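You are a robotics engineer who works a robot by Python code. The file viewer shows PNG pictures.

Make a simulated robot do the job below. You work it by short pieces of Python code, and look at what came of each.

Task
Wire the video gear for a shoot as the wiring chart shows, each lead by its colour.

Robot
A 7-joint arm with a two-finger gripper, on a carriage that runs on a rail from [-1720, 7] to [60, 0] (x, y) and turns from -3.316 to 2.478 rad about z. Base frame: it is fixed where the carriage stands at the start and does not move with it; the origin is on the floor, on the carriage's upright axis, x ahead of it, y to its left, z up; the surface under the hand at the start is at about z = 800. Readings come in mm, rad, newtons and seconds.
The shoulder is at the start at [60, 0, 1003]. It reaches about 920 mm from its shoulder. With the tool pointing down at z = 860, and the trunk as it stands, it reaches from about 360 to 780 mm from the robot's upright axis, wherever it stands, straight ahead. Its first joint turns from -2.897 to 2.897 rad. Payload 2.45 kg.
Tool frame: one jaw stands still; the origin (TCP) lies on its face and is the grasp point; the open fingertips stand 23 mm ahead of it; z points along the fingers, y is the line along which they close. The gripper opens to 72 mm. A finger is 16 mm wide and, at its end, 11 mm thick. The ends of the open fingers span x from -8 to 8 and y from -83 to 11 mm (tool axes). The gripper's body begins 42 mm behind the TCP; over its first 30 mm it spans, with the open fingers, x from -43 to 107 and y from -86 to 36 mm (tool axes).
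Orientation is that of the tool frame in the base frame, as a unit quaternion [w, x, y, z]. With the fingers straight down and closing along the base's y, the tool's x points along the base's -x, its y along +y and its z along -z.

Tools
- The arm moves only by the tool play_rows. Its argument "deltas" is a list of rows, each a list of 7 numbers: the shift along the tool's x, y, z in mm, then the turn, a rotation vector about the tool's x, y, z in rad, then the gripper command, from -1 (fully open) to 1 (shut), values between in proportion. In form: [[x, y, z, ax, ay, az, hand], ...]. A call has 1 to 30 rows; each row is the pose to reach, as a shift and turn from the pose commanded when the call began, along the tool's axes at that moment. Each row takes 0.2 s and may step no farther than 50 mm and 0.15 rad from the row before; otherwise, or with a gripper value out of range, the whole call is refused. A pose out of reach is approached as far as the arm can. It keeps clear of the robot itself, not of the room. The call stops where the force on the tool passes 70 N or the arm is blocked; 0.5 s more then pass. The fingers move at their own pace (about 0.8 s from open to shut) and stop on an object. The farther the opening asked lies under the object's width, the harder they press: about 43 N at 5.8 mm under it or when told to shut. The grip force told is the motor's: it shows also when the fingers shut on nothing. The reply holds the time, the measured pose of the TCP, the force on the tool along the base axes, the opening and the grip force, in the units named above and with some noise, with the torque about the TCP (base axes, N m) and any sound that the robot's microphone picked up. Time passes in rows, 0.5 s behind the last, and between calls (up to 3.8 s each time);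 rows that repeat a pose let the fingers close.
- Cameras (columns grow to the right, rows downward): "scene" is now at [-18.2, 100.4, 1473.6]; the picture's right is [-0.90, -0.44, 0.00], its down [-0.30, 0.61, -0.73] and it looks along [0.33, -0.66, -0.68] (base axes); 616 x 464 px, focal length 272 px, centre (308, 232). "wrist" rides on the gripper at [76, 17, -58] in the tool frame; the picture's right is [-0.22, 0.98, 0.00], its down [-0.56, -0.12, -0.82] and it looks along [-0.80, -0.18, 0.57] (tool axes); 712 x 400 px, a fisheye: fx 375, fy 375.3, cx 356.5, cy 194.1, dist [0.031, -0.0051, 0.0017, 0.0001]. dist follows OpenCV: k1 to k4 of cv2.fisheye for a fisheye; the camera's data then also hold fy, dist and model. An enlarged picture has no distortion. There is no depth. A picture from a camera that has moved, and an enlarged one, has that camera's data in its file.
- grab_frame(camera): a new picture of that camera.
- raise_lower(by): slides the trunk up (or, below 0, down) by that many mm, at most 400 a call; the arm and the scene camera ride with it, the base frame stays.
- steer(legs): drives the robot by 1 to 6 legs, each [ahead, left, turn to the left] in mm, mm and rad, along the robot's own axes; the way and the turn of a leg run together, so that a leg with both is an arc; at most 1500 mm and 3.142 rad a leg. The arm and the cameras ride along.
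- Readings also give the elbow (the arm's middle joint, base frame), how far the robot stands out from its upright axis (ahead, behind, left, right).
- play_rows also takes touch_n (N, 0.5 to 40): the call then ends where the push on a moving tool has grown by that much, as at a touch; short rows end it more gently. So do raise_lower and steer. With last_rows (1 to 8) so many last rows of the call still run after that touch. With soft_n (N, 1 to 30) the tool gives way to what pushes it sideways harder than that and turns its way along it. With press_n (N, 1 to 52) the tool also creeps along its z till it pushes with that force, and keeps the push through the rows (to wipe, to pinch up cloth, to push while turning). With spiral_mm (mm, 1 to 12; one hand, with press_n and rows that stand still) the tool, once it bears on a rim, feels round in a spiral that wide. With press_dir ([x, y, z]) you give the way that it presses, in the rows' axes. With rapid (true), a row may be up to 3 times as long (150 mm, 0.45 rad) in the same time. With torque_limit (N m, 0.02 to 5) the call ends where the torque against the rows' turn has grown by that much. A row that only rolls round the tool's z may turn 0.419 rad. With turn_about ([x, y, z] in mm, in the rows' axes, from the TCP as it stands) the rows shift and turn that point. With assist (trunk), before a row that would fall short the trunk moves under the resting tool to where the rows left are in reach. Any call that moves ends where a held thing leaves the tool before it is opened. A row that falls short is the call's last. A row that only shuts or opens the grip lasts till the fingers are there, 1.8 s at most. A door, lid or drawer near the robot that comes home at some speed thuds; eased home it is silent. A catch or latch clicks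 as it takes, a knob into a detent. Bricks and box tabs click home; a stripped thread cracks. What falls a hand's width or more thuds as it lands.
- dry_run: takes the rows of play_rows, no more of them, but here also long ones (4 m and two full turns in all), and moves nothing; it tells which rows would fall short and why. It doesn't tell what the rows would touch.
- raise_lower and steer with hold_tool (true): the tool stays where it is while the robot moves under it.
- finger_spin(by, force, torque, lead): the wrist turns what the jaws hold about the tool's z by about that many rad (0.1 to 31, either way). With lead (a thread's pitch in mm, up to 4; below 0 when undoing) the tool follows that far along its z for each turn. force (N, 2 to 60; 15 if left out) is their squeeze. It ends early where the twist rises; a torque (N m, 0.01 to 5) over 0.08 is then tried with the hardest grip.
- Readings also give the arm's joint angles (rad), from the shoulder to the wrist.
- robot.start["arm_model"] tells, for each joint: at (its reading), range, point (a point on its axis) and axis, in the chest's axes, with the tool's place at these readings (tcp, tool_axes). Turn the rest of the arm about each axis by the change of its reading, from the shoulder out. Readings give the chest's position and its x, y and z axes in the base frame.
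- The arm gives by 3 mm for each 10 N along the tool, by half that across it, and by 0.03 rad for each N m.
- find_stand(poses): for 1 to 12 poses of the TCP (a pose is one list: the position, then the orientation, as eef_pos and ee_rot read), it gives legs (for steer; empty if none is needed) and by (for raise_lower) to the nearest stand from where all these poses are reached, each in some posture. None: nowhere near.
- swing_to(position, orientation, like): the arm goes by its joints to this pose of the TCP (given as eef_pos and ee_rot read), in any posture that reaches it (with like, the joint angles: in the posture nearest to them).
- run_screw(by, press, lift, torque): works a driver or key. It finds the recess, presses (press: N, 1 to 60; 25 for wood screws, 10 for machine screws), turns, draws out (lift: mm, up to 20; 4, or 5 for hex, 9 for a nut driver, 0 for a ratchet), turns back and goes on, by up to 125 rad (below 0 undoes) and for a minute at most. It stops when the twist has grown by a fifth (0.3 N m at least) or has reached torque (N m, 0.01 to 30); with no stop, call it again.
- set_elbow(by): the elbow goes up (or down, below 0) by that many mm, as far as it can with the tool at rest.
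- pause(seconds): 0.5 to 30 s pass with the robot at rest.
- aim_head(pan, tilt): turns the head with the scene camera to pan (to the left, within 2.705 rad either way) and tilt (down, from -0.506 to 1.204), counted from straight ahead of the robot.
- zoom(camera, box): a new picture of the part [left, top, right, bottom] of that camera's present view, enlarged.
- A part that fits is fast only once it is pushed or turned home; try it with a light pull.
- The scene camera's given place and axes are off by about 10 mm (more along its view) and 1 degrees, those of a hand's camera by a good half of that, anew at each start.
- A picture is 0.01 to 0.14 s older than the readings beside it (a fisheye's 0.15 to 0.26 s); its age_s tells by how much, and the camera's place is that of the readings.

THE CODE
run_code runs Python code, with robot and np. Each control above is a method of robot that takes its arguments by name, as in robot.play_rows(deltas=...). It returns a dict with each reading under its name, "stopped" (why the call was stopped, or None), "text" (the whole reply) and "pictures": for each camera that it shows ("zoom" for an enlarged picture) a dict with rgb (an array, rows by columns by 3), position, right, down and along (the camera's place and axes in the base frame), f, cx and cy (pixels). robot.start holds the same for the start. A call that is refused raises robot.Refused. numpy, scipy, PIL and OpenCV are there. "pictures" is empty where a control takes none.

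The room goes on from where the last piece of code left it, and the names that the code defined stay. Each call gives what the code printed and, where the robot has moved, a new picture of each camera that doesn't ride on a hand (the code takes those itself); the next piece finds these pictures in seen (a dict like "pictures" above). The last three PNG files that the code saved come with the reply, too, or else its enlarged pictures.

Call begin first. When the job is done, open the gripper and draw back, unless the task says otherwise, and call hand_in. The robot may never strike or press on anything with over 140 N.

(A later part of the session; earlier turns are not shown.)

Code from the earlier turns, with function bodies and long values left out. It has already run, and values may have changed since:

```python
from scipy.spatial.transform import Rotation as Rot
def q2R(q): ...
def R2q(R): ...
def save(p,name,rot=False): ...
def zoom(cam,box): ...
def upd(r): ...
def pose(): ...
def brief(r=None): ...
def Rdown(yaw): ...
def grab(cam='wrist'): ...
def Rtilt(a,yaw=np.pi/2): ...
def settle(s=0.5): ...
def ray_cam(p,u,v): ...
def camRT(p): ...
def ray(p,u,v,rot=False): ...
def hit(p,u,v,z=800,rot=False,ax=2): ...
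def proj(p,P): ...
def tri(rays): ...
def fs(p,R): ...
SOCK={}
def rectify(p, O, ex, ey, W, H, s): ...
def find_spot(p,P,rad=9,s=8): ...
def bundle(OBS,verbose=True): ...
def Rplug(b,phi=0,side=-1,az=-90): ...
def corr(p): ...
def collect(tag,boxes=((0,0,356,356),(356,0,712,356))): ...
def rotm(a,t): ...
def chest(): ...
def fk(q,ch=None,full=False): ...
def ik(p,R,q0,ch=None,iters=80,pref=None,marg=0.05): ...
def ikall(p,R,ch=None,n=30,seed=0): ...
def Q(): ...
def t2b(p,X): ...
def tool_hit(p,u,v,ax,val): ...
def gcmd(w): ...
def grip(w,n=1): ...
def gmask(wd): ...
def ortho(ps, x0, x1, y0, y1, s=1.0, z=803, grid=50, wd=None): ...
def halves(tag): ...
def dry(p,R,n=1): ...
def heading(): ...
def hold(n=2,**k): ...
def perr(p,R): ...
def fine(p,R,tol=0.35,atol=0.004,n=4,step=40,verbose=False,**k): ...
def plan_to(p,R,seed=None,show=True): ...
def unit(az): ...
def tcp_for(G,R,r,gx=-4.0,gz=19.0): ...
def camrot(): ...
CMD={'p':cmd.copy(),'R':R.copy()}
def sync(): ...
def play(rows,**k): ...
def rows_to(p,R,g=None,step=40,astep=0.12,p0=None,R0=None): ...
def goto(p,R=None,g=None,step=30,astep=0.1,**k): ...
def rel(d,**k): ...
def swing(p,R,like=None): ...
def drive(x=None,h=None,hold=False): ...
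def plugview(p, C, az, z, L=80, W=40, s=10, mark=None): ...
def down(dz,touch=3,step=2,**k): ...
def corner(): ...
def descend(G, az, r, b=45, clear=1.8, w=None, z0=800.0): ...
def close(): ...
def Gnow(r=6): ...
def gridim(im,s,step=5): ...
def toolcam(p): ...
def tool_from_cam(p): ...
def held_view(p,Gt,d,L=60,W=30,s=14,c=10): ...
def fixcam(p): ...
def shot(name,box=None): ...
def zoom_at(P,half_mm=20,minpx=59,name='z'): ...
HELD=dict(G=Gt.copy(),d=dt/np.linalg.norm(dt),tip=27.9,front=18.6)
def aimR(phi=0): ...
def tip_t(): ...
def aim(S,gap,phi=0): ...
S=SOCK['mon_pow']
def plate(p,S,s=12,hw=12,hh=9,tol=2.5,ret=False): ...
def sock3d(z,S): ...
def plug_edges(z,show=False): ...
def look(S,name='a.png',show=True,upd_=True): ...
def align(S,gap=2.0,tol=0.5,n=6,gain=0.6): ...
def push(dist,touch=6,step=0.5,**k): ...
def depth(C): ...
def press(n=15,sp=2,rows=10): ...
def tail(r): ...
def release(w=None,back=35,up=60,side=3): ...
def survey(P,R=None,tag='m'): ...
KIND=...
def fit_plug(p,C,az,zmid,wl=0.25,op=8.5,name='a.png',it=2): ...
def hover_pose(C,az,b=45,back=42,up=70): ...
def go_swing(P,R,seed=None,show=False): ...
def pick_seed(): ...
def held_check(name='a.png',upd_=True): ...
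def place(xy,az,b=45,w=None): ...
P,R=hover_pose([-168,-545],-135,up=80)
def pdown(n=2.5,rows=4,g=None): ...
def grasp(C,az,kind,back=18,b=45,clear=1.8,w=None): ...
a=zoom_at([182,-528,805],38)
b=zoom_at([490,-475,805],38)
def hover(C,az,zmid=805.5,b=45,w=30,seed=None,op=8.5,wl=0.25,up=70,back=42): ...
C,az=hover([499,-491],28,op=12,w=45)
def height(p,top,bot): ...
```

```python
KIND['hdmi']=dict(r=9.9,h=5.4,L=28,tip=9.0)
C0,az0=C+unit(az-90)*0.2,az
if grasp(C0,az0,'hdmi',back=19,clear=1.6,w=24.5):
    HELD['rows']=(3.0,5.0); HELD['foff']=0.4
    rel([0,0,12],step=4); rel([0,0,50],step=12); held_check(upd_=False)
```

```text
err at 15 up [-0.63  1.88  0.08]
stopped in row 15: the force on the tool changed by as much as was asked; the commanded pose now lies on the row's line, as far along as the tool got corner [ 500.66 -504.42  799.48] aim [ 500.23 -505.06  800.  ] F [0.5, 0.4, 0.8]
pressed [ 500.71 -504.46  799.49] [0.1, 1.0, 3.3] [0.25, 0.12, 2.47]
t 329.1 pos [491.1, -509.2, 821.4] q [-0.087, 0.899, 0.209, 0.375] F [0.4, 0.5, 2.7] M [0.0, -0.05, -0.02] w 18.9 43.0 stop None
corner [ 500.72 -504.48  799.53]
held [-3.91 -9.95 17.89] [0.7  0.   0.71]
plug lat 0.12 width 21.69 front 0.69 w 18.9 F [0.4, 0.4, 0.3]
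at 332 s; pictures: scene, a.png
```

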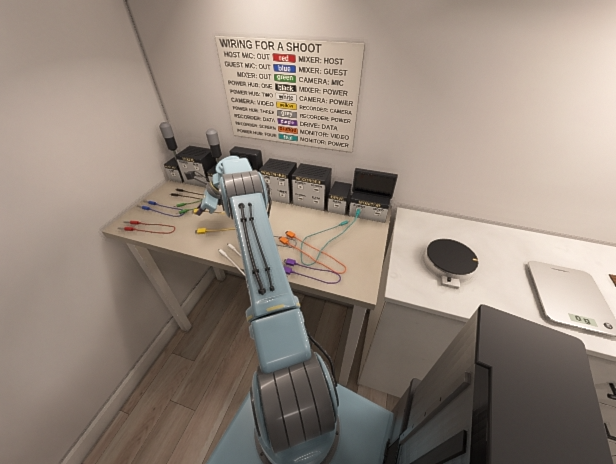

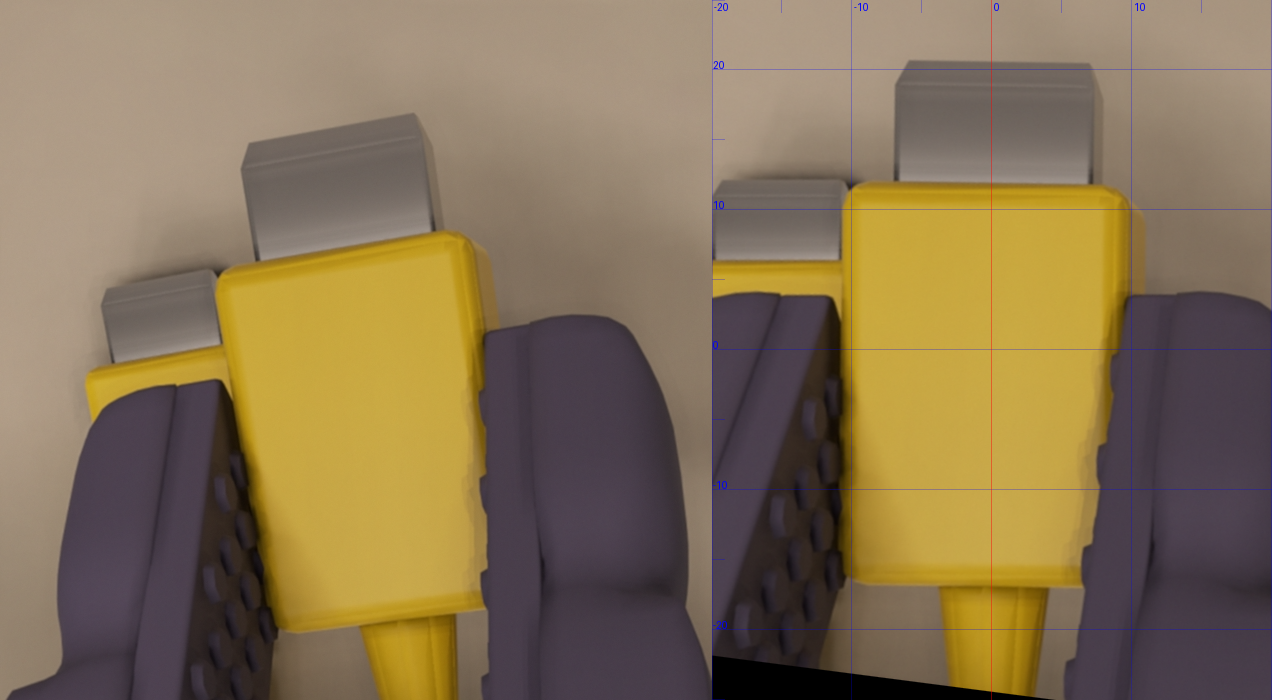

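```python
HELD['r']=10.85; HELD['d'][1]=0.02; HELD['d']/=np.linalg.norm(HELD['d']); HELD['G'][1]-=0.2
ins_seed=[0.8,0.7,0,1.7,-1.6,0.5,-1.35]
goto([420,-520,960],touch_n=4)
go_swing([330,-550,970],Rplug(45),ins_seed,True); save(shot('w'),'w.png')
drive(x=-200)
S=SOCK['rec_cam']; P,R=aim(S,50); goto(P+[0,0,60],R,touch_n=4); save(shot('w'),'b.png')
P,R=aim(S,12); goto(P+[0,12,10],R,step=10,touch_n=4); goto(P,R,step=5); print(Q())
e,C=look(S)
```

```text
q0 [ 0.88  0.98  0.05  1.04 -1.93 -1.39 -1.42] q [ 0.71  0.71  0.06  1.6  -1.42  0.65 -1.55] 0.0 0.0
    [ 419.69 -519.54  960.55] [ 0.64  0.32 -0.71] [0.63 0.31 0.71]
    [ 453.64 -536.04  976.37] [ 0.77  0.1  -0.63] [0.62 0.1  0.78]
    [ 466.48 -556.87  987.62] [ 0.8  -0.15 -0.58] [ 0.57 -0.12  0.82]
    [ 457.63 -575.21  991.6 ] [ 0.72 -0.4  -0.57] [ 0.47 -0.32  0.82]
    [ 428.94 -583.93  988.14] [ 0.55 -0.59 -0.59] [ 0.33 -0.5   0.8 ]
    [ 384.45 -576.86  979.53] [ 0.29 -0.7  -0.65] [ 0.17 -0.63  0.76]
    [ 330. -550.  970.] [ 0.   -0.71 -0.71] [-0.   -0.71  0.71]
Traceback (most recent call last):
  File "code60", line 5, in <module>
    go_swing([330,-550,970],Rplug(45),ins_seed,True); save(shot('w'),'w.png')
    ~~~~~~~~^^^^^^^^^^^^^^^^^^^^^^^^^^^^^^^^^^^^^^^^
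  File "code49", line 33, in go_swing
    r=swing(P,R,q); print('q',Q()); return r
  File "code31", line 34, in swing
    r=upd(robot.swing_to(position=[float(x) for x in p],orientation=R2q(R),**k))
          ~~~~~~~~~~~~~~^^^^^^^^^^^^^^^^^^^^^^^^^^^^^^^^^^^^^^^^^^^^^^^^^^^^^^^
Refused: it found no way there; nothing moved
at 337 s; pictures: scene
```

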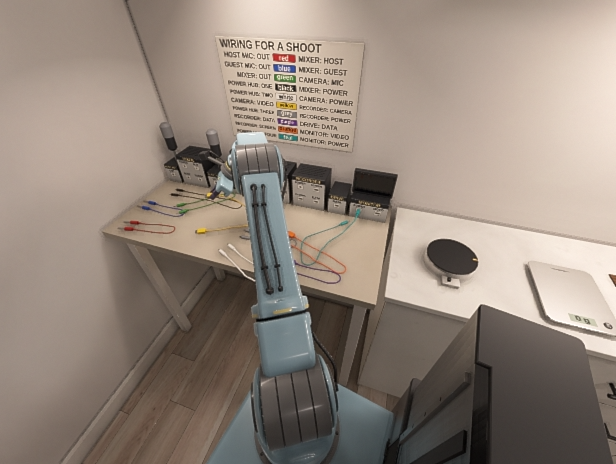

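```python
def go_swing(P,R,seed=None,show=False,n=None):
    q=plan_to(P,R,seed,show=show); pf,Rf=fk(q)
    if np.linalg.norm(pf-P)>1: raise Exception('no ik %s'%q)
    q0=Q(); n=n or int(np.ceil(np.abs(q-q0).max()/0.7))
    for i in range(1,n+1):
        qi=q0+(q-q0)*i/n; pi,Ri=(P,R) if i==n else fk(qi)
        Ri=Rot.from_matrix(Ri).as_matrix()
        try: r=swing(pi,Ri,qi)
        except robot.Refused as e:
            print('refused at',i,n,pi,qi); 
            if i==n: raise
            continue
        if r['stopped']: raise Exception(r['stopped'])
        if np.abs(Q()-qi).max()>0.5: print('posture differs',Q(),qi)
    print('q',Q()); return r
go_swing([330,-550,970],Rplug(45),ins_seed); save(shot('w'),'w.png'); brief()
```

```text
q [ 0.68  0.7   0.02  1.6  -1.38  0.63 -1.57]
t 342.5 pos [329.9, -550.9, 968.8] q [-0.27, -0.653, 0.654, -0.27] F [-0.2, -0.1, -1.2] M [-0.01, -0.01, 0.02] w 18.9 43.1 stop None
at 343 s; pictures: scene, w.png
```

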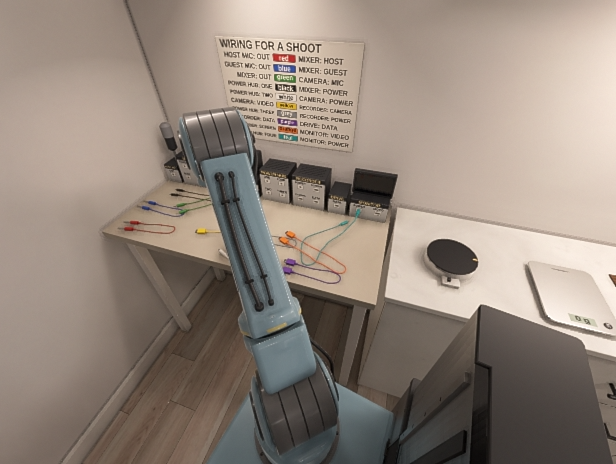

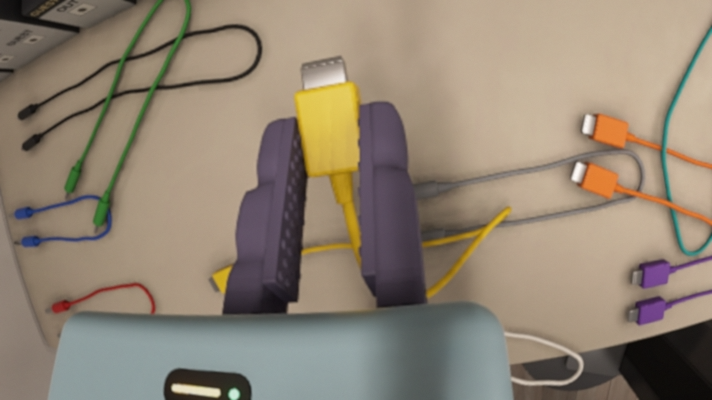

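```python
goto([300,-620,960],touch_n=4)
drive(x=-200)
S=SOCK['rec_cam']; P,R=aim(S,35); goto(P+[0,0,60],R,touch_n=4); save(shot('w'),'b.png')
P,R=aim(S,12); goto(P+[0,10,10],R,step=10,touch_n=4); goto(P,R,step=5); print(Q())
e,C=look(S)
```

```text
carriage [-197.7    0.3 1001.6] -0.15867106184670737
[ 0.82  1.   -0.09  1.37 -1.45  0.36 -1.44]
plug lat -0.14 width 21.65 front 0.47 | socket-S [ 1.42  0.07 -1.28] [23.79 17.89  0.28] | tip-socket [-1.46 11.75  1.94] axis [  -0.34 -100.      0.21] F [-0.1, 0.0, 0.1]
at 356 s; pictures: scene, b.png, a.png
```

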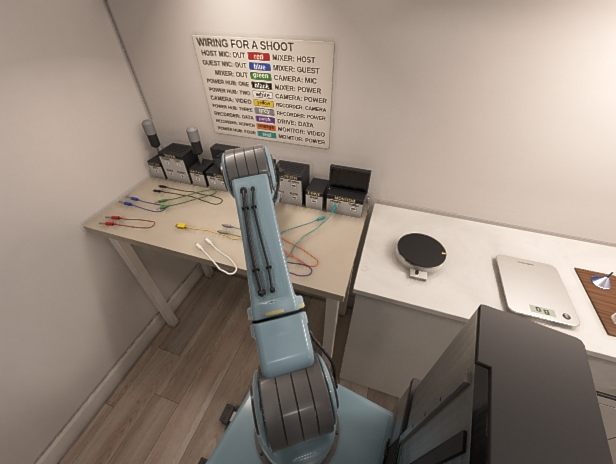

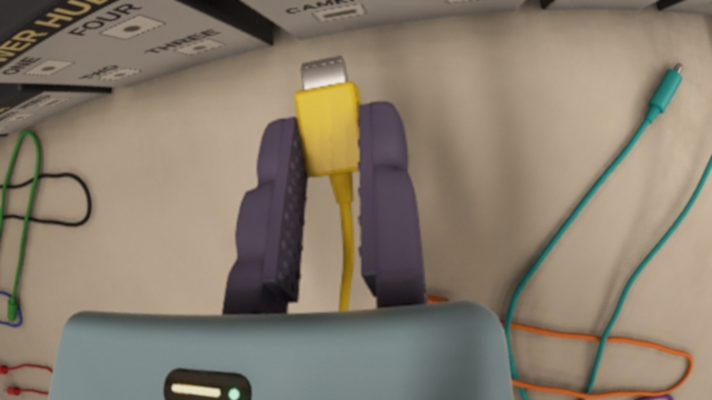

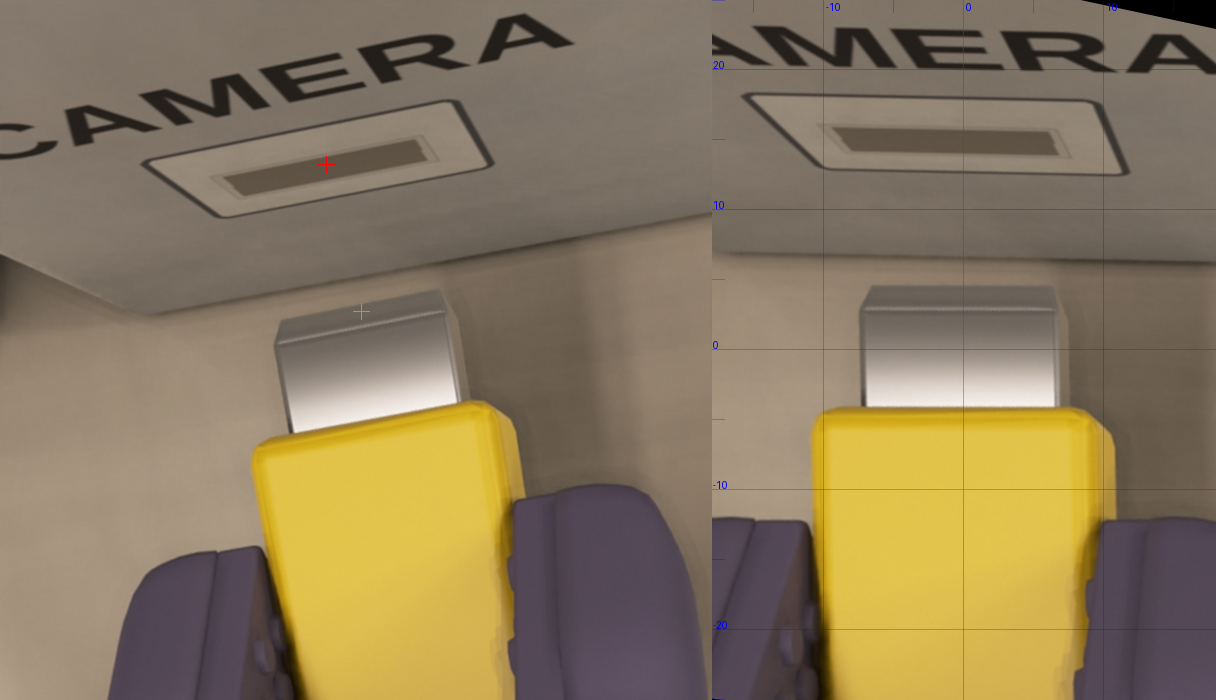

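```python
HELD['G'][1]+=0.02*18; HELD['d'][1]=0; HELD['d']/=np.linalg.norm(HELD['d'])
def reaim(phi=0):
    tip=CMD['p']+CMD['R']@tip_t(); R=aimR(phi); goto(tip-R@tip_t(),R)
def insert(S,force=15,sp=2.5,gap=2.0):
    e,C=align(S,gap)
    print('before',depth(C))
    r=push(e[1]+5,5); print(r['stopped'] and 'touched',depth(C),tail(r))
    r=press(force,sp); print(tail(r)); print('depth',depth(C))
    z=zoom_at(C+[0,12,0],26,name='in'); save(z,'a.png')
    return r,C
reaim()
r,C=insert(S)
```

```text
plug lat -0.07 width 21.63 front 0.40 | socket-S [ 1.37 -0.6  -1.3 ] [23.79 17.88  0.29] | tip-socket [-0.55 11.88  1.9 ] axis [   0.06 -100.01    0.18] F [-0.7, 0.1, -0.4]
plug lat -0.00 width 21.64 front 0.40 | socket-S [ 1.51 -0.16 -1.49] [23.79 17.96  0.21] | tip-socket [-0.44  4.06  0.8 ] axis [   0.06 -100.      0.2 ] F [0.7, -0.3, 0.0]
plug lat 0.01 width 21.66 front 0.40 | socket-S [ 0.23 -0.13  7.75] [23.79 19.79  0.05] | tip-socket [-0.61  2.64 -9.02] axis [   0.07 -100.      0.12] F [0.0, -0.8, -0.9]
plug lat -0.02 width 21.63 front 0.41 | socket-S [ 1.01  0.08 -2.99] [23.79 19.38  0.01] | tip-socket [-0.41  2.43  5.95] axis [   0.06 -100.      0.15] F [0.8, 0.7, -0.6]
plug lat 0.01 width 21.64 front 0.40 | socket-S [ 0.71 -0.41 -1.4 ] [23.79 17.81  0.02] | tip-socket [-0.13  1.57  2.63] axis [   0.07 -100.      0.14] F [0.3, -0.3, 0.2]
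plug lat -0.01 width 21.64 front 0.41 | socket-S [ 0.23 -0.02 -1.3 ] [23.79 17.97  0.01] | tip-socket [-0.14  1.56  1.69] axis [   0.14 -100.      0.18] F [1.2, 0.3, -0.8]
before [0.72 2.86 1.65]
touched [2.66 1.01 0.8 ] ['ft_force: [-0.3, 0.2, 1.1]', 'moment: [-0.05, -0.03, 0.0]', 'gripper_width: 18.9', 'gripper_force: 42.9', "stopped in row 4: the force on the tool changed by as much as was asked; the commanded pose now lies on the row's line, as far along as the tool got"]
['ft_force: [-1.5, 3.6, 1.3]', 'mean force: [-1.35, 7.95, 1.95]', 'moment: [-0.03, -0.04, -0.05]', 'gripper_width: 18.9', 'gripper_force: 42.7', 'the tool went since the first touch: [-0.5, -7.4, 1.8]', 'heard: snap', 'stopped in row 10: it sank and bears again, or is held from two sides; the commanded pose is now the measured one']
depth [ 0.61 -6.42  0.56]
at 369 s; pictures: scene, a.png
```

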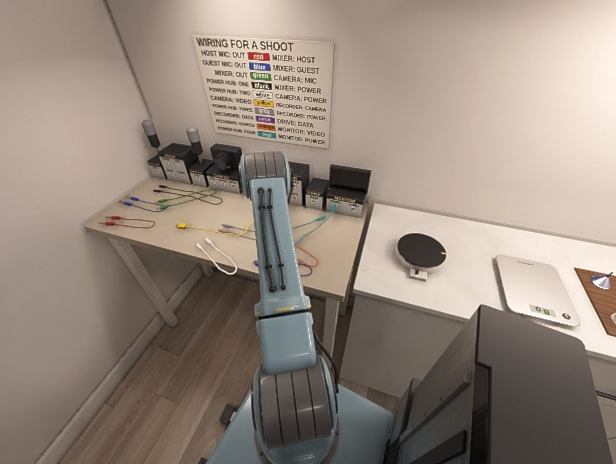

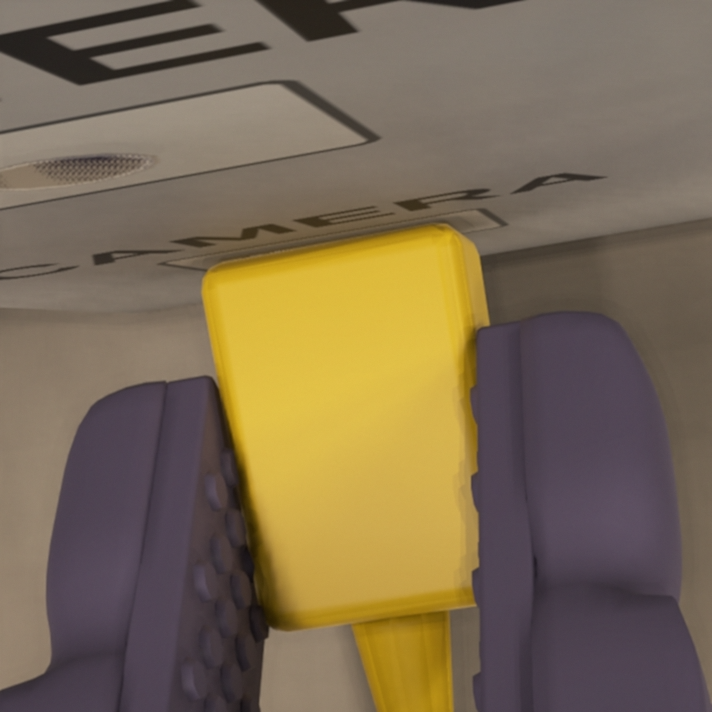

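```python
def tug():
    d0=pose()[0][1]
    for i in range(5):
        r=rel([0,0.7,0]); r=hold(3); f=r['mean force'][1]
        if f<-2.0: break
    print('pull %.1f N, gave %.2f mm'%(f,pose()[0][1]-d0)); rel([0,-0.6,0]); return f<-2.0
def tipnow():
    p=shot('p'); return p['tp']+p['tR']@tip_t()
def align(S,gap=2.0,tol=0.55,gain=0.6):
    Cs=[]
    for i in range(3):
        e,C=look(S,show=False)
        if LASTQ[0]>0.12 and np.linalg.norm(C-S)<5: Cs.append(C)
        if i<2: rel([-gain*e[0],(7.5-e[1])*0.8,-gain*e[2]] if Cs else [0,2,0],step=2)
        if len(Cs)>=2: break
    C=np.mean(Cs,0)
    for i in range(7):
        e=tipnow()-C; print('   e',e)
        if abs(e[0])<tol and abs(e[2])<tol and e[1]<gap+2: break
        if i<6: rel([-gain*e[0],min(0.5,0.8*(gap-e[1])),-gain*e[2]],step=1.5); settle()
    OFF[:]=e-depth0(C)
    return e,C
LASTQ=[0]; OFF=np.zeros(3)
_s3=sock3d
def sock3d(z,S):
    C,o=_s3(z,S); LASTQ[0]=o[2] if abs(o[1]-17.9)<0.5 else 0; return C,o
def depth0(C):
    tp,tR=pose(); return tp+tR@tip_t()-C
def depth(C): return depth0(C)+OFF
if tug():
    release(w=29); settle()
    goto([230,-610,930]); settle(); save(zoom_at(C+[0,15,0],30),'a.png')
    M=survey([250,-560,1040]); drive(x=-100); M+=survey([330,-460,1040]); 
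    save(ortho(M,0,600,-760,-320,2),'b.png')
```

```text
pull -2.5 N, gave 0.00 mm
t 376.3 pos [177.4, -672.9, 950.0] q [0.26, 0.664, -0.653, 0.255] F [-0.6, -0.7, 0.8] M [0.0, 0.0, 0.01] w 28.7 0.1 stop None
carriage [-100.3   -0.1 1002.1] -0.15855652250008256
at 384 s; pictures: scene, a.png, b.png
```

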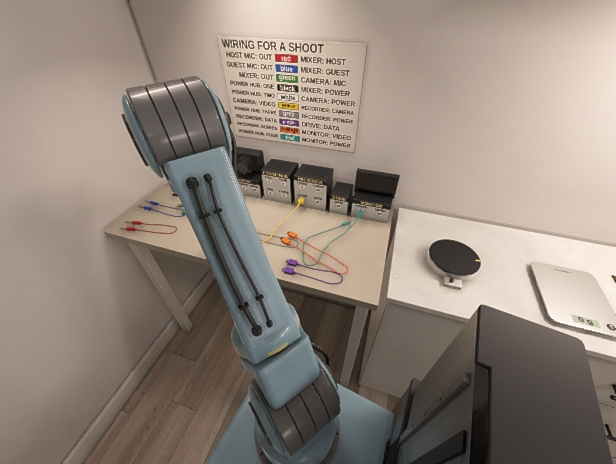

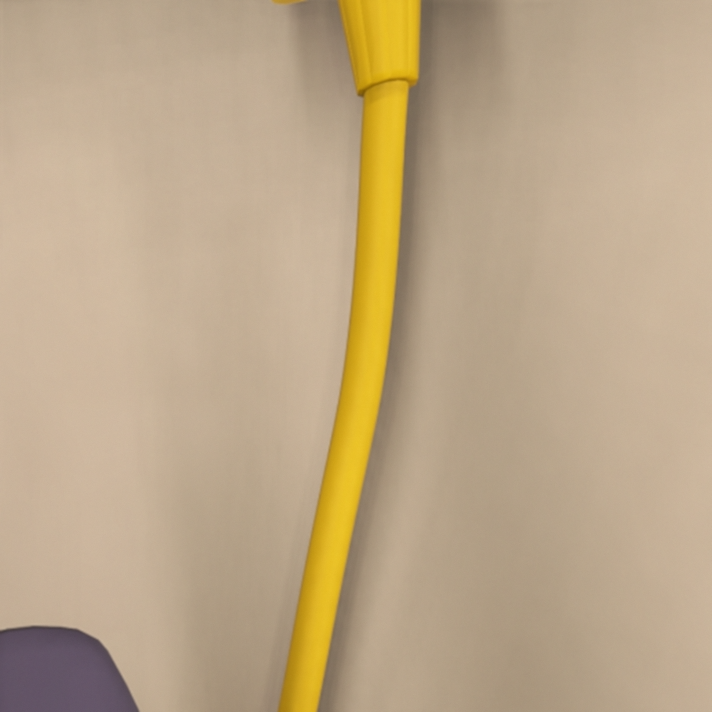

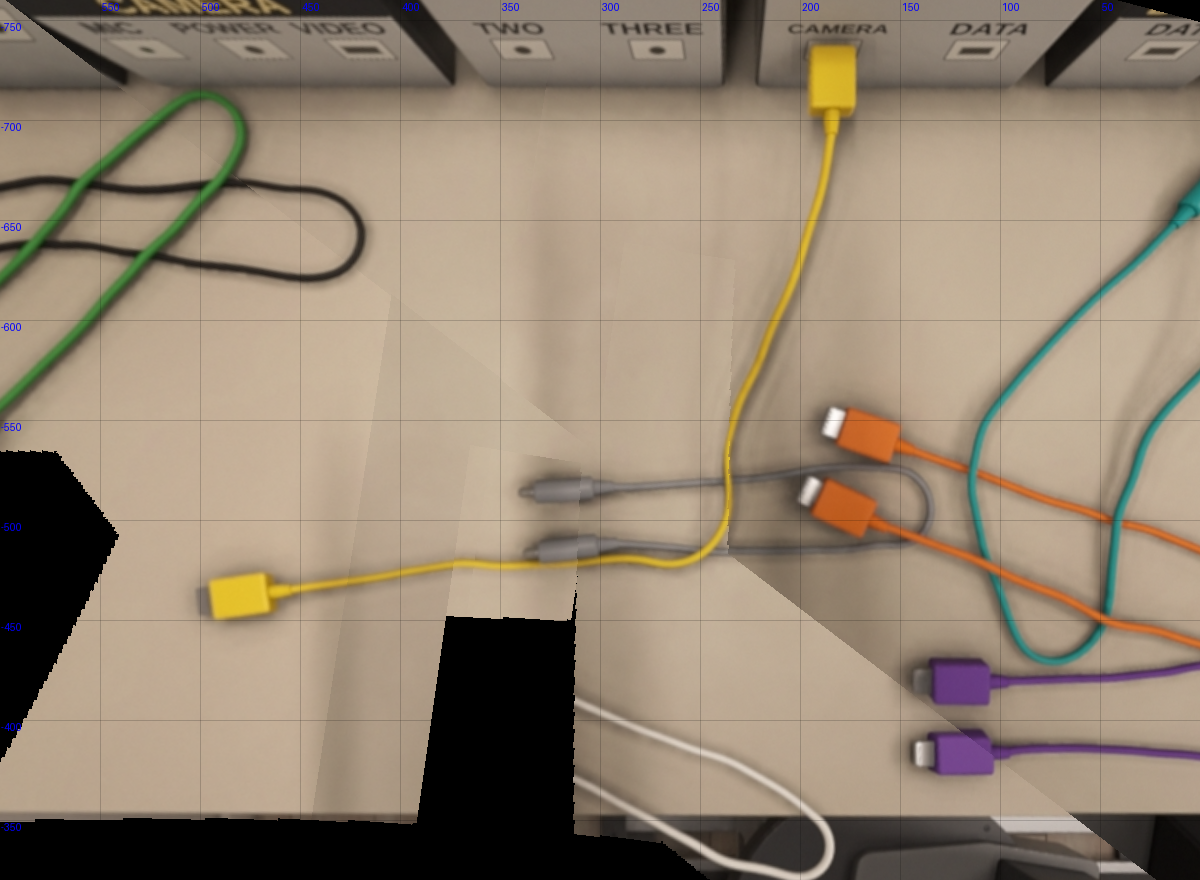

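```python
drive(x=-20)
C,az=hover([480,-462],7,op=12,w=45)
```

```text
carriage [ -20.9   -0.5 1002. ] -0.1604799623635482
q [ 0.95  0.72  0.06  1.66 -1.79 -0.9  -1.79]
plug centre [ 476.1  -461.46  805.5 ] az 7.8 width 20.6 length 29.5
at 393 s; pictures: scene, a.png
```

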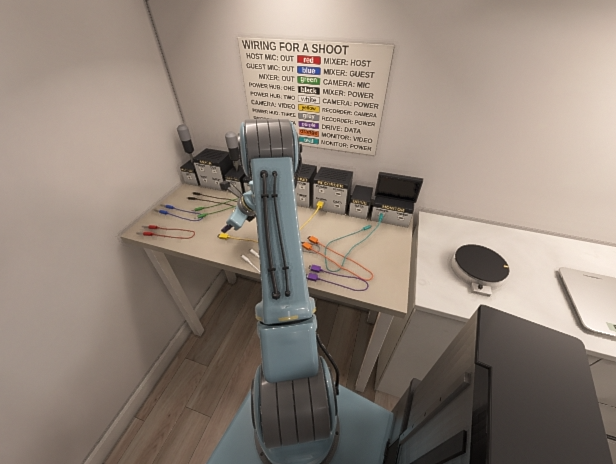

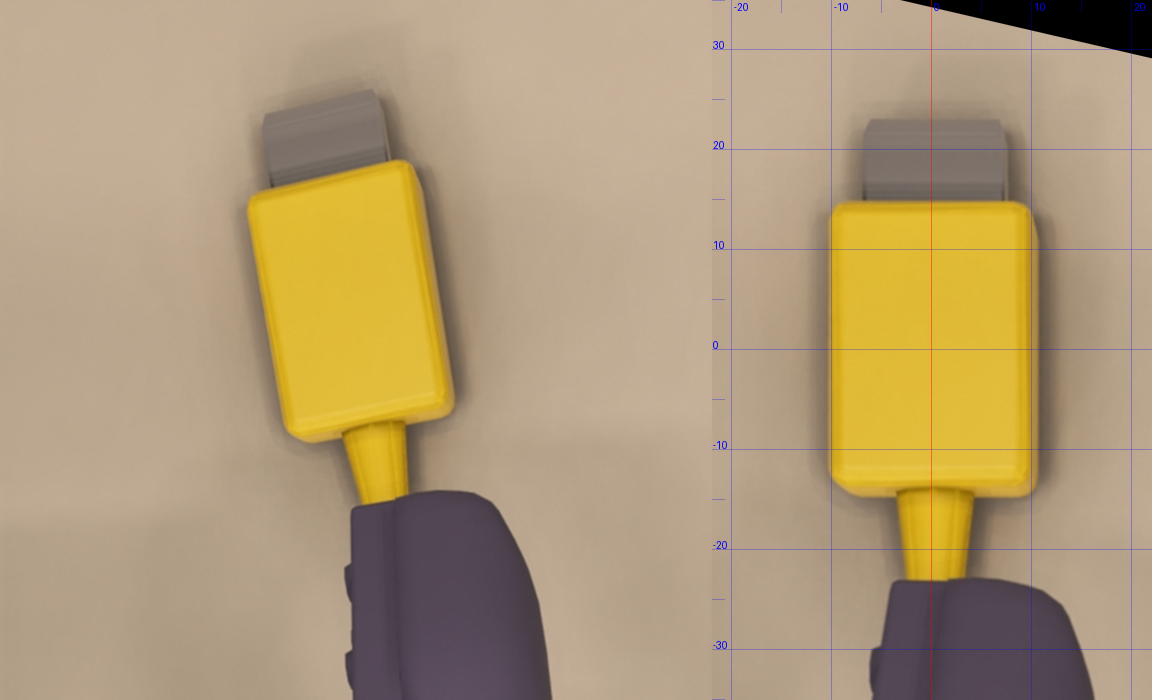

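```python
def take(C,az,kind,back=19,**k):
    flat=kind in('hdmi','usb')
    if flat: k.setdefault('clear',1.6); k.setdefault('w',2*KIND[kind]['r']+5)
    ok=grasp(C,az,kind,back=back,**k)
    if not ok: raise Exception('grasp failed')
    if flat: HELD['r']+=0.95; HELD['rows']=(3.0,5.0)
    elif kind=='barrel': HELD['r']=6.0
    r=rel([0,0,12],step=4,touch_n=5); r=rel([0,0,45],step=10,touch_n=5)
    return held_check('h.png')
def approach(S,phi=0,up=45):
    P,R=aim(S,38,phi); r=goto(P+[0,0,up],R,touch_n=4,step=20)
    if r['stopped']: raise Exception('stopped')
    P,R=aim(S,11,phi); r=goto(P+[0,10,8],R,step=10,touch_n=4)
    if r['stopped']: raise Exception('stopped')
    goto(P,R,step=5); print(Q())
    return look(S)
take(C,az,'hdmi')
goto([380,-520,950],touch_n=4)
go_swing([370,-570,960],Rplug(45),ins_seed); save(shot('w'),'w.png')
S=SOCK['cam_vid']; e,C=approach(S)
```

```text
err at 15 up [-0.2  -0.94 -0.62]
stopped in row 15: the force on the tool changed by as much as was asked; the commanded pose now lies on the row's line, as far along as the tool got corner [ 473.71 -472.76  799.98] aim [ 472.71 -473.53  800.  ] F [0.1, 0.3, 0.7]
pressed [ 473.68 -472.81  800.01] [0.4, 0.1, 1.9] [-0.26, 0.17, 2.34]
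t 401.5 pos [463.0, -474.0, 821.9] q [-0.025, 0.921, 0.062, 0.383] F [0.1, 0.7, 3.0] M [-0.01, -0.03, 0.01] w 18.5 43.1 stop None
corner [ 473.57 -472.61  800.01]
held [-4.09 -9.75 17.69] [0.71 0.   0.71]
plug lat -0.04 width 21.68 front 2.24 w 18.5 F [-0.5, -0.1, -1.4]
q [ 0.76  0.69  0.    1.66 -1.47  0.54 -1.48]
[ 0.83  1.04  0.01  1.28 -1.41  0.5  -1.58]
plug lat -0.15 width 21.70 front -0.10 | socket-S [ 0.83 -1.44 -1.12] [23.79 17.86  0.31] | tip-socket [-1.68 13.55  1.53] axis [   0.06 -100.01   -0.31] F [0.5, 0.2, -1.0]
at 423 s; pictures: scene, h.png, w.png, a.png
```

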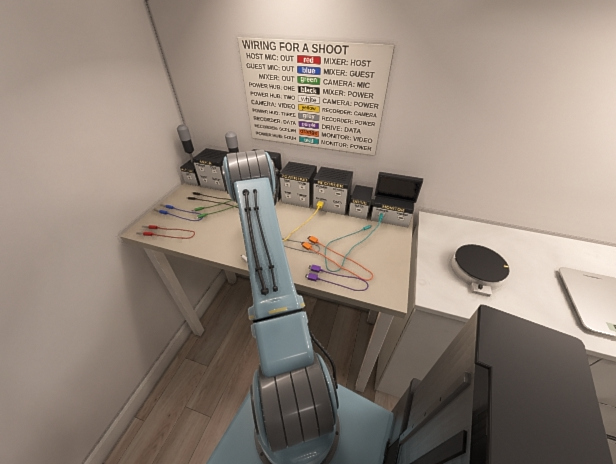

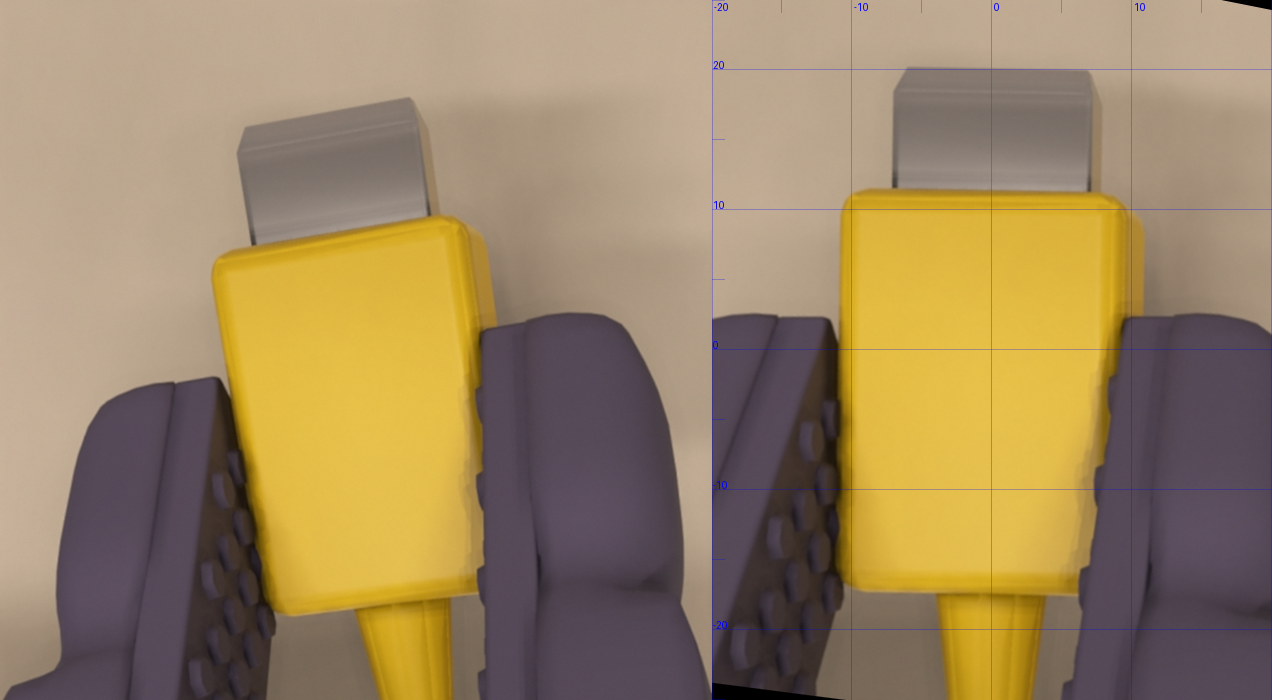

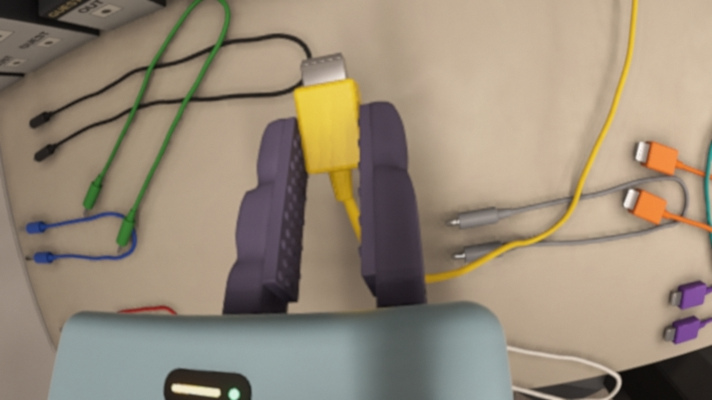

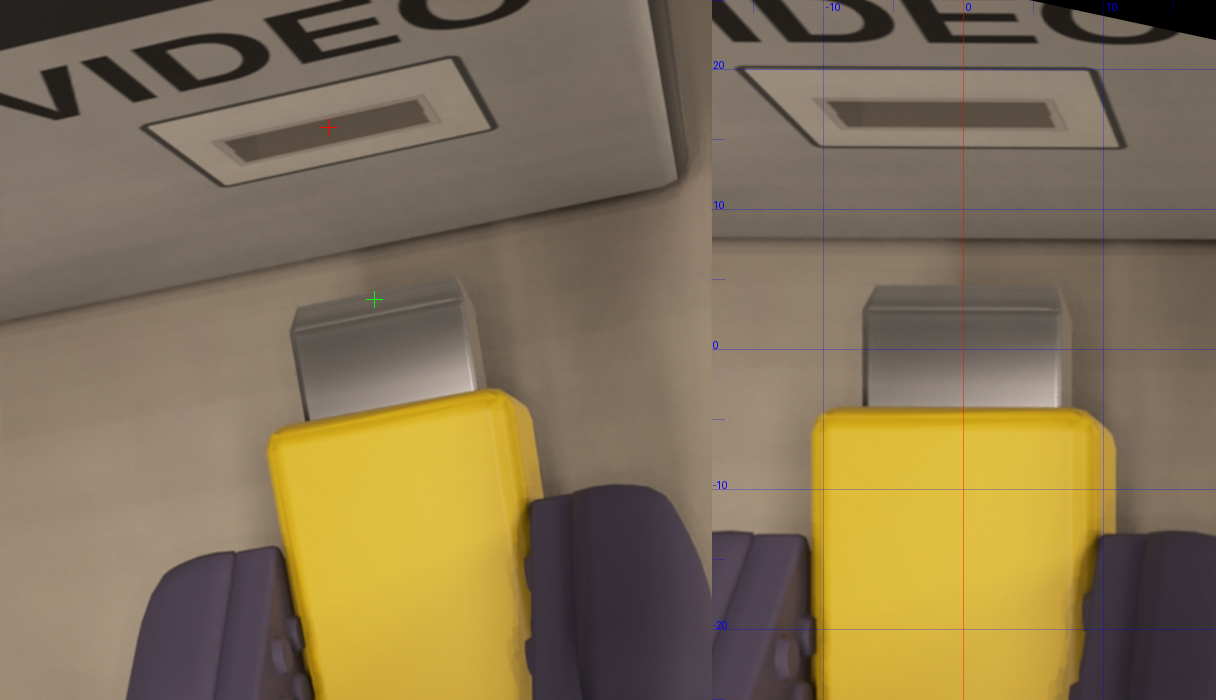

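```python
r,C=insert(S)
ok='snap' in r['text'] and tug()
print(ok)
if ok:
    release(w=29,up=30); settle(); save(zoom_at(C+[0,15,0],30),'b.png')
    rel([0,40,80])
    M=survey([370,-560,1040]); drive(x=-200); M+=survey([150,-470,1040]); 
    save(ortho(M,-100,500,-760,-320,2),'c.png')
```

```text
plug lat 0.00 width 21.69 front 0.40 | socket-S [ 0.84 -1.45 -1.18] [23.79 17.86  0.31] | tip-socket [-1.69 13.56  1.7 ] axis [   0.11 -100.01   -0.31] F [-0.4, 0.1, -0.6]
plug lat -0.03 width 21.69 front 0.42 | socket-S [ 1.   -1.47 -1.47] [23.79 17.8   0.27] | tip-socket [0.47 8.1  0.  ] axis [   0.25 -100.     -0.22] F [-0.2, -0.3, 0.7]
   e [-1.2   7.39  0.84]
   e [-0.43  3.56  0.29]
before [-0.43  3.56  0.29]
touched [0.87 1.26 1.09] ['ft_force: [1.0, -0.5, 0.9]', 'moment: [-0.01, -0.03, -0.01]', 'gripper_width: 18.5', 'gripper_force: 43.2', "stopped in row 7: the force on the tool changed by as much as was asked; the commanded pose now lies on the row's line, as far along as the tool got"]
['ft_force: [-2.2, 3.1, 1.5]', 'mean force: [-0.91, 7.47, 1.74]', 'moment: [0.0, -0.01, -0.03]', 'gripper_width: 18.5', 'gripper_force: 43.0', 'the tool went since the first touch: [-0.9, -7.0, 1.1]', 'heard: snap', 'stopped in row 10: it sank and bears again, or is held from two sides; the commanded pose is now the measured one']
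depth [ 1.3  -7.19  1.27]
pull -2.4 N, gave 0.00 mm
True
t 439.7 pos [385.2, -672.1, 918.2] q [0.26, 0.663, -0.651, 0.263] F [-0.8, 0.0, -0.4] M [0.03, 0.02, 0.01] w 28.7 0.0 stop None
carriage [-198.6   -0.1 1001.6] -0.16049594234501008
at 448 s; pictures: scene, a.png, b.png, c.png
```

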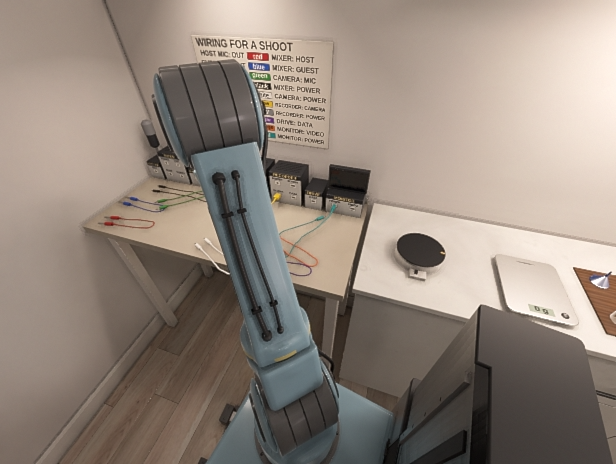

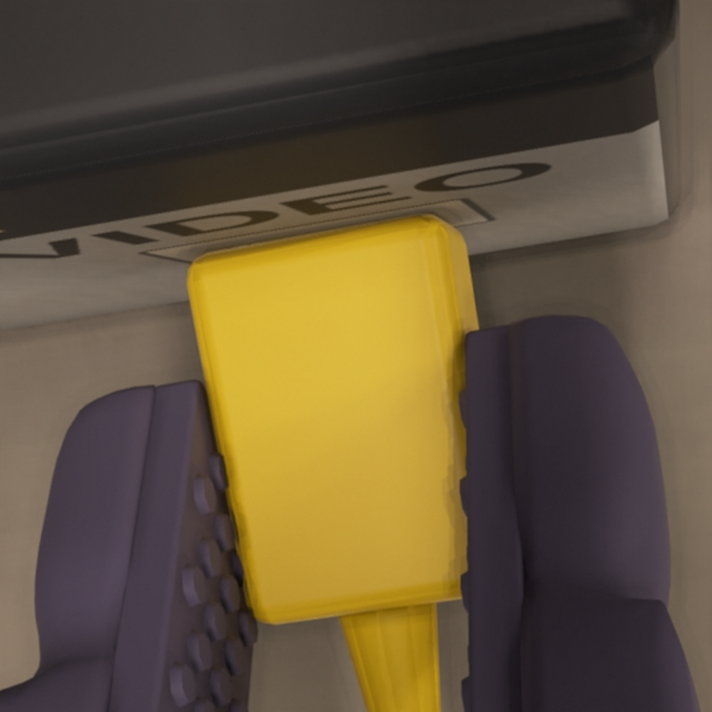

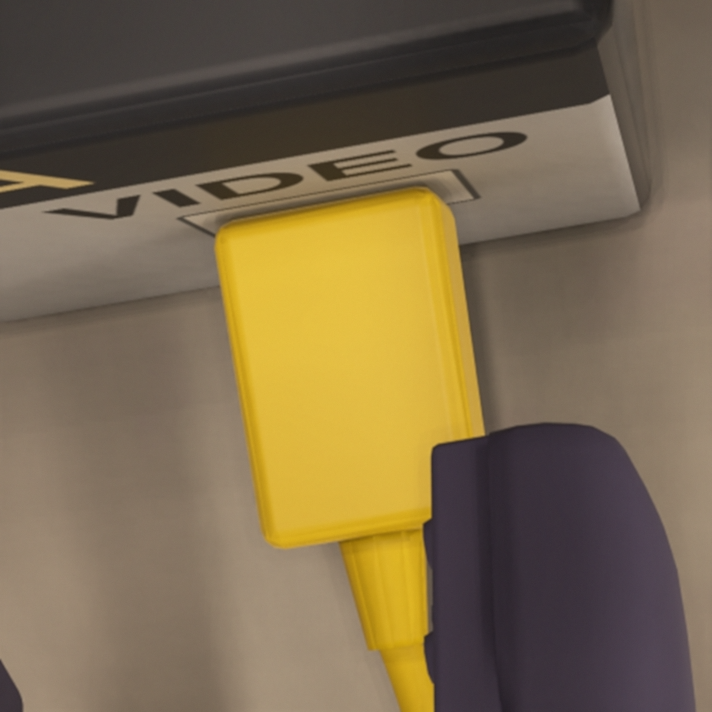

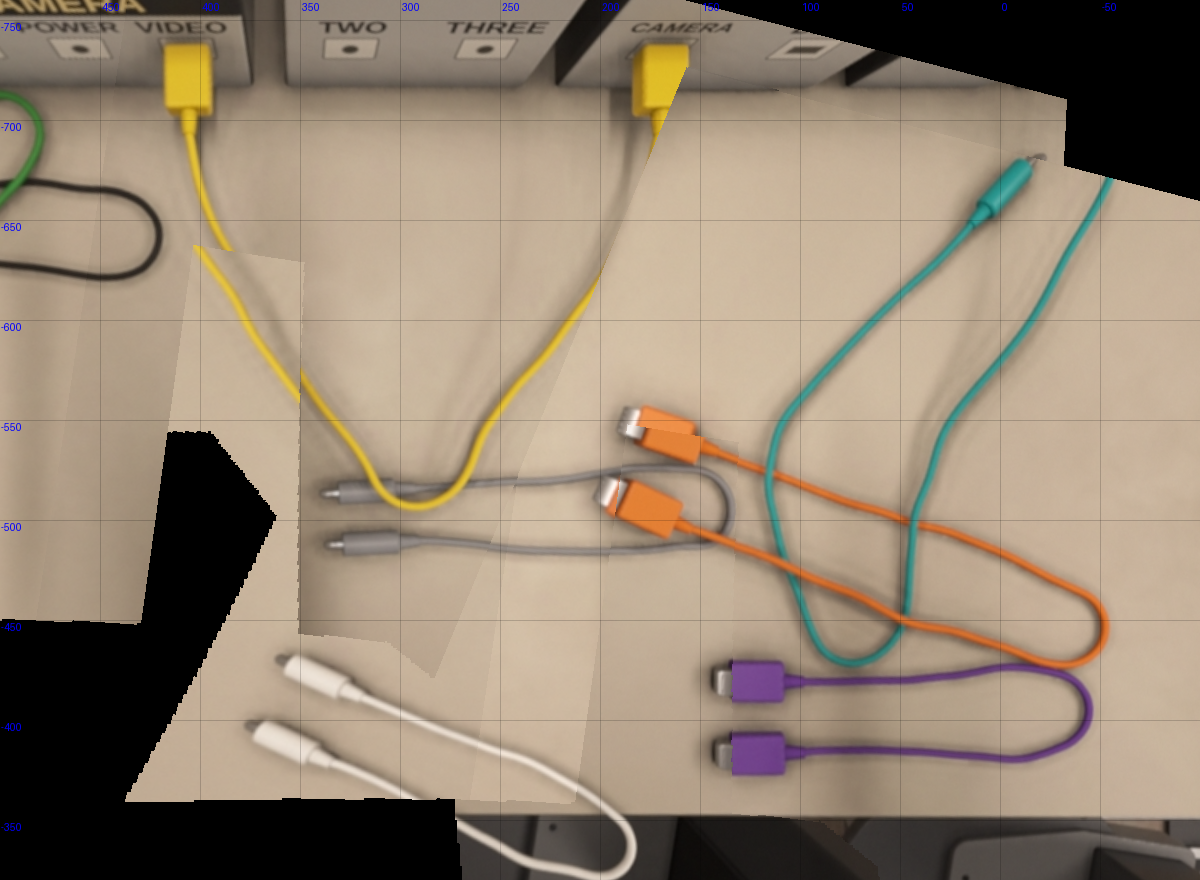

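```python
def cable_hover(xy,az,b=85,w=20,up=60,seed=None):
    R=Rplug(b,0,-1,az); T=np.array([xy[0],xy[1],800.])+R[:,1]*4-R@np.array([0,0,23])
    grip(w); go_swing(T+[0,0,up+60],R,seed); goto(T+[0,0,up],R); settle()
    z=zoom_at([xy[0],xy[1],802],40); save(np.hstack([z['rgb'][:700],plugview(z,xy,az,802,L=70,W=44)]),'a.png'); return R
def cable_grab(xy,az,b=85,w=12,clear=4.5):
    R=Rplug(b,0,-1,az); T=np.array([xy[0],xy[1],800.])+R[:,1]*clear-R@np.array([0,0,23])
    grip(w); goto(T+[0,0,22],R,step=15); goto(T+[0,0,14],R,step=4)
    r=down(18,3,1.2); print(r['stopped'] and 'touch',corner()); r=pdown(2.0,3); print(corner()); close()
R=cable_hover([105,-556],-122,w=30)
```

```text
q [ 1.13  0.75  0.28  1.45 -0.63  1.1  -2.21]
at 453 s; pictures: scene, a.png
```

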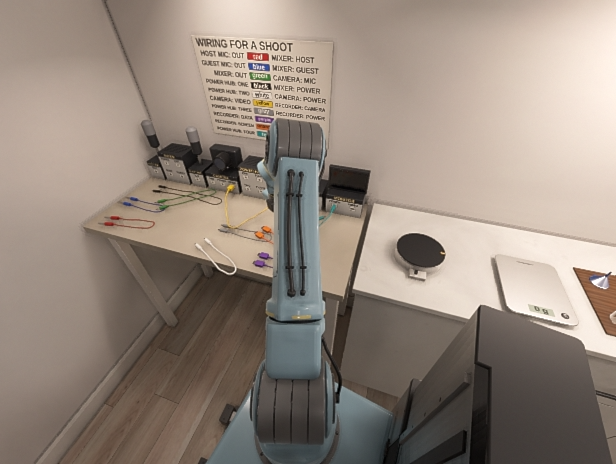

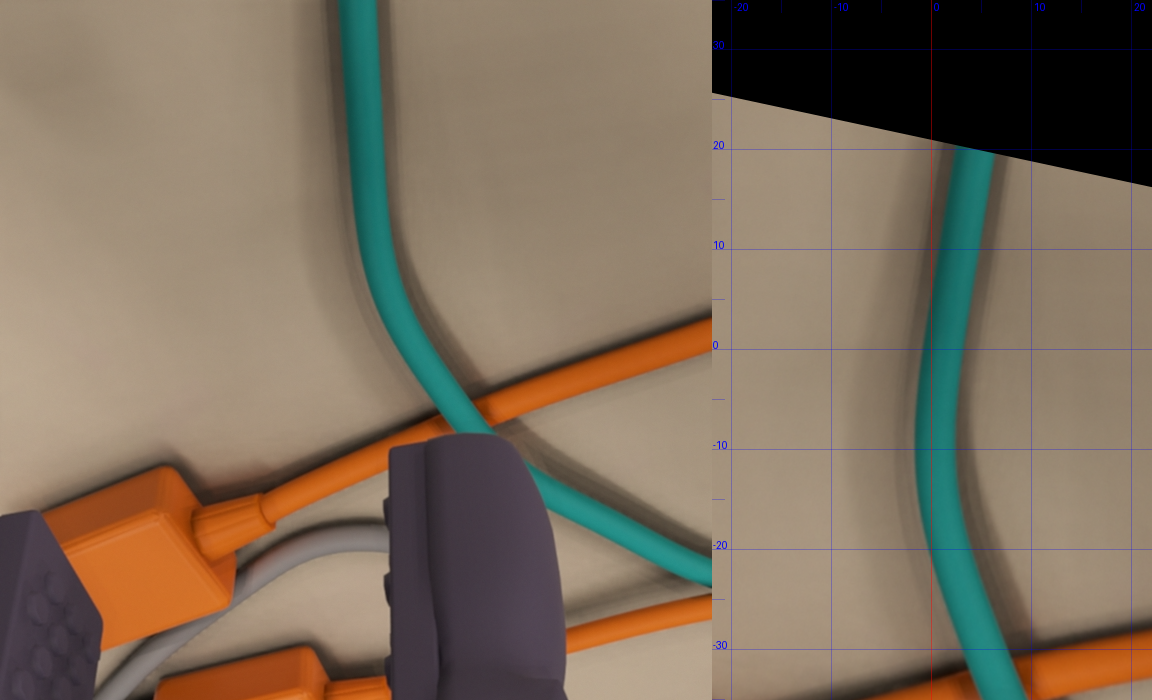

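```python
xy=np.array([105,-556,0])+unit(-212)*1
cable_grab(xy,-124)
p0=CMD['p'].copy()
r=goto(p0+[-10,-5,30],step=8,touch_n=4)
r=goto(p0+[-60,0,75],Rplug(85,0,-1,-105),step=10,touch_n=4)
r=goto(p0+[-110,25,60],Rplug(85,0,-1,-90),step=10,touch_n=4); brief()
save(shot('w'),'a.png'); save(zoom('scene',[240,180,360,290]),'b.png')
```

```text
touch [ 105.77 -546.67  800.66]
[ 105.97 -546.77  800.66]
t 461.4 pos [102.7, -551.7, 824.3] q [-0.038, -0.469, 0.882, -0.022] F [-1.3, -0.4, 2.8] M [-0.02, 0.01, 0.04] w 1.9 43.2 stop None
t 469.7 pos [-8.0, -526.6, 884.3] q [-0.029, -0.706, 0.707, -0.031] F [-0.2, -0.2, 0.3] M [0.0, 0.02, -0.01] w 1.9 42.3 stop None
at 470 s; pictures: scene, a.png, b.png
```

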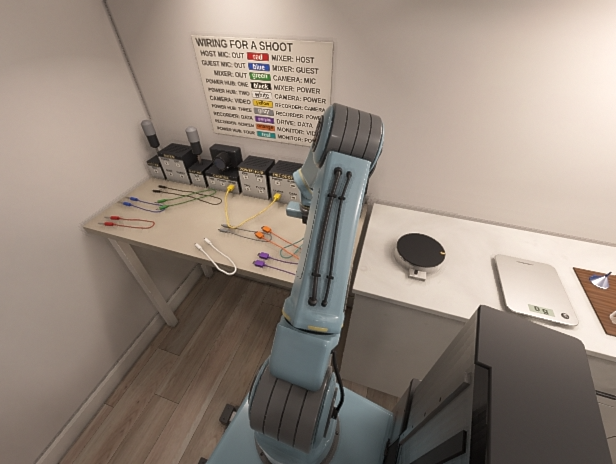

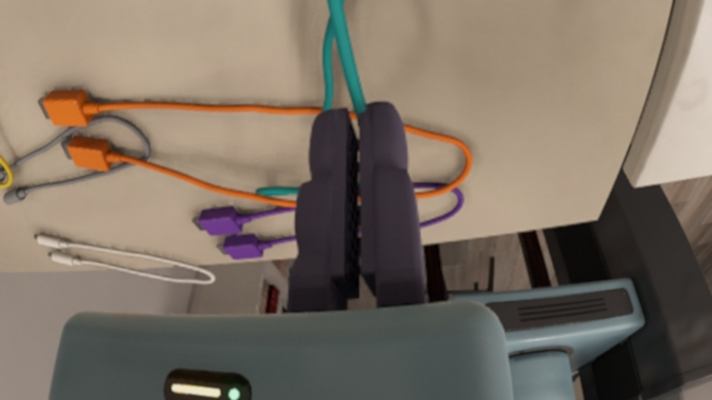

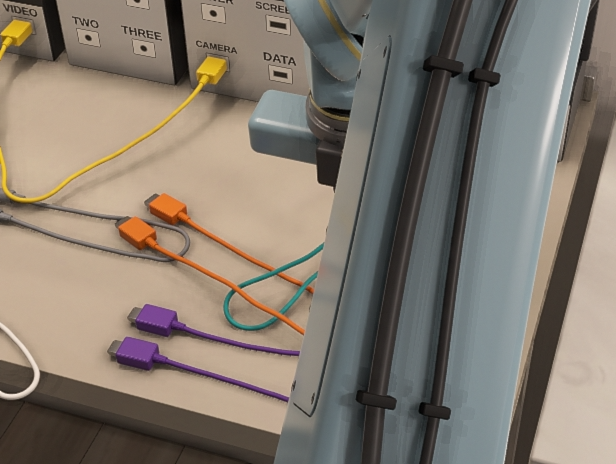

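```python
r=goto([-5,-535,836],step=8,touch_n=4)
grip(16); goto(CMD['p']+[0,0,30],step=6); goto([0,-520,960],step=20)
goto([60,-520,1040],Rplug(60)); go_swing([120,-520,1040],Rplug(38),ins_seed); grip(72); settle()
M=halves('m'); M+=survey([140,-430,1040]); M+=survey([40,-580,1040])
save(ortho(M,-200,400,-760,-320,2),'c.png')
```

```text
q [ 0.72  0.42 -0.09  1.96 -1.78  0.52 -1.19]
at 485 s; pictures: scene, c.png
```

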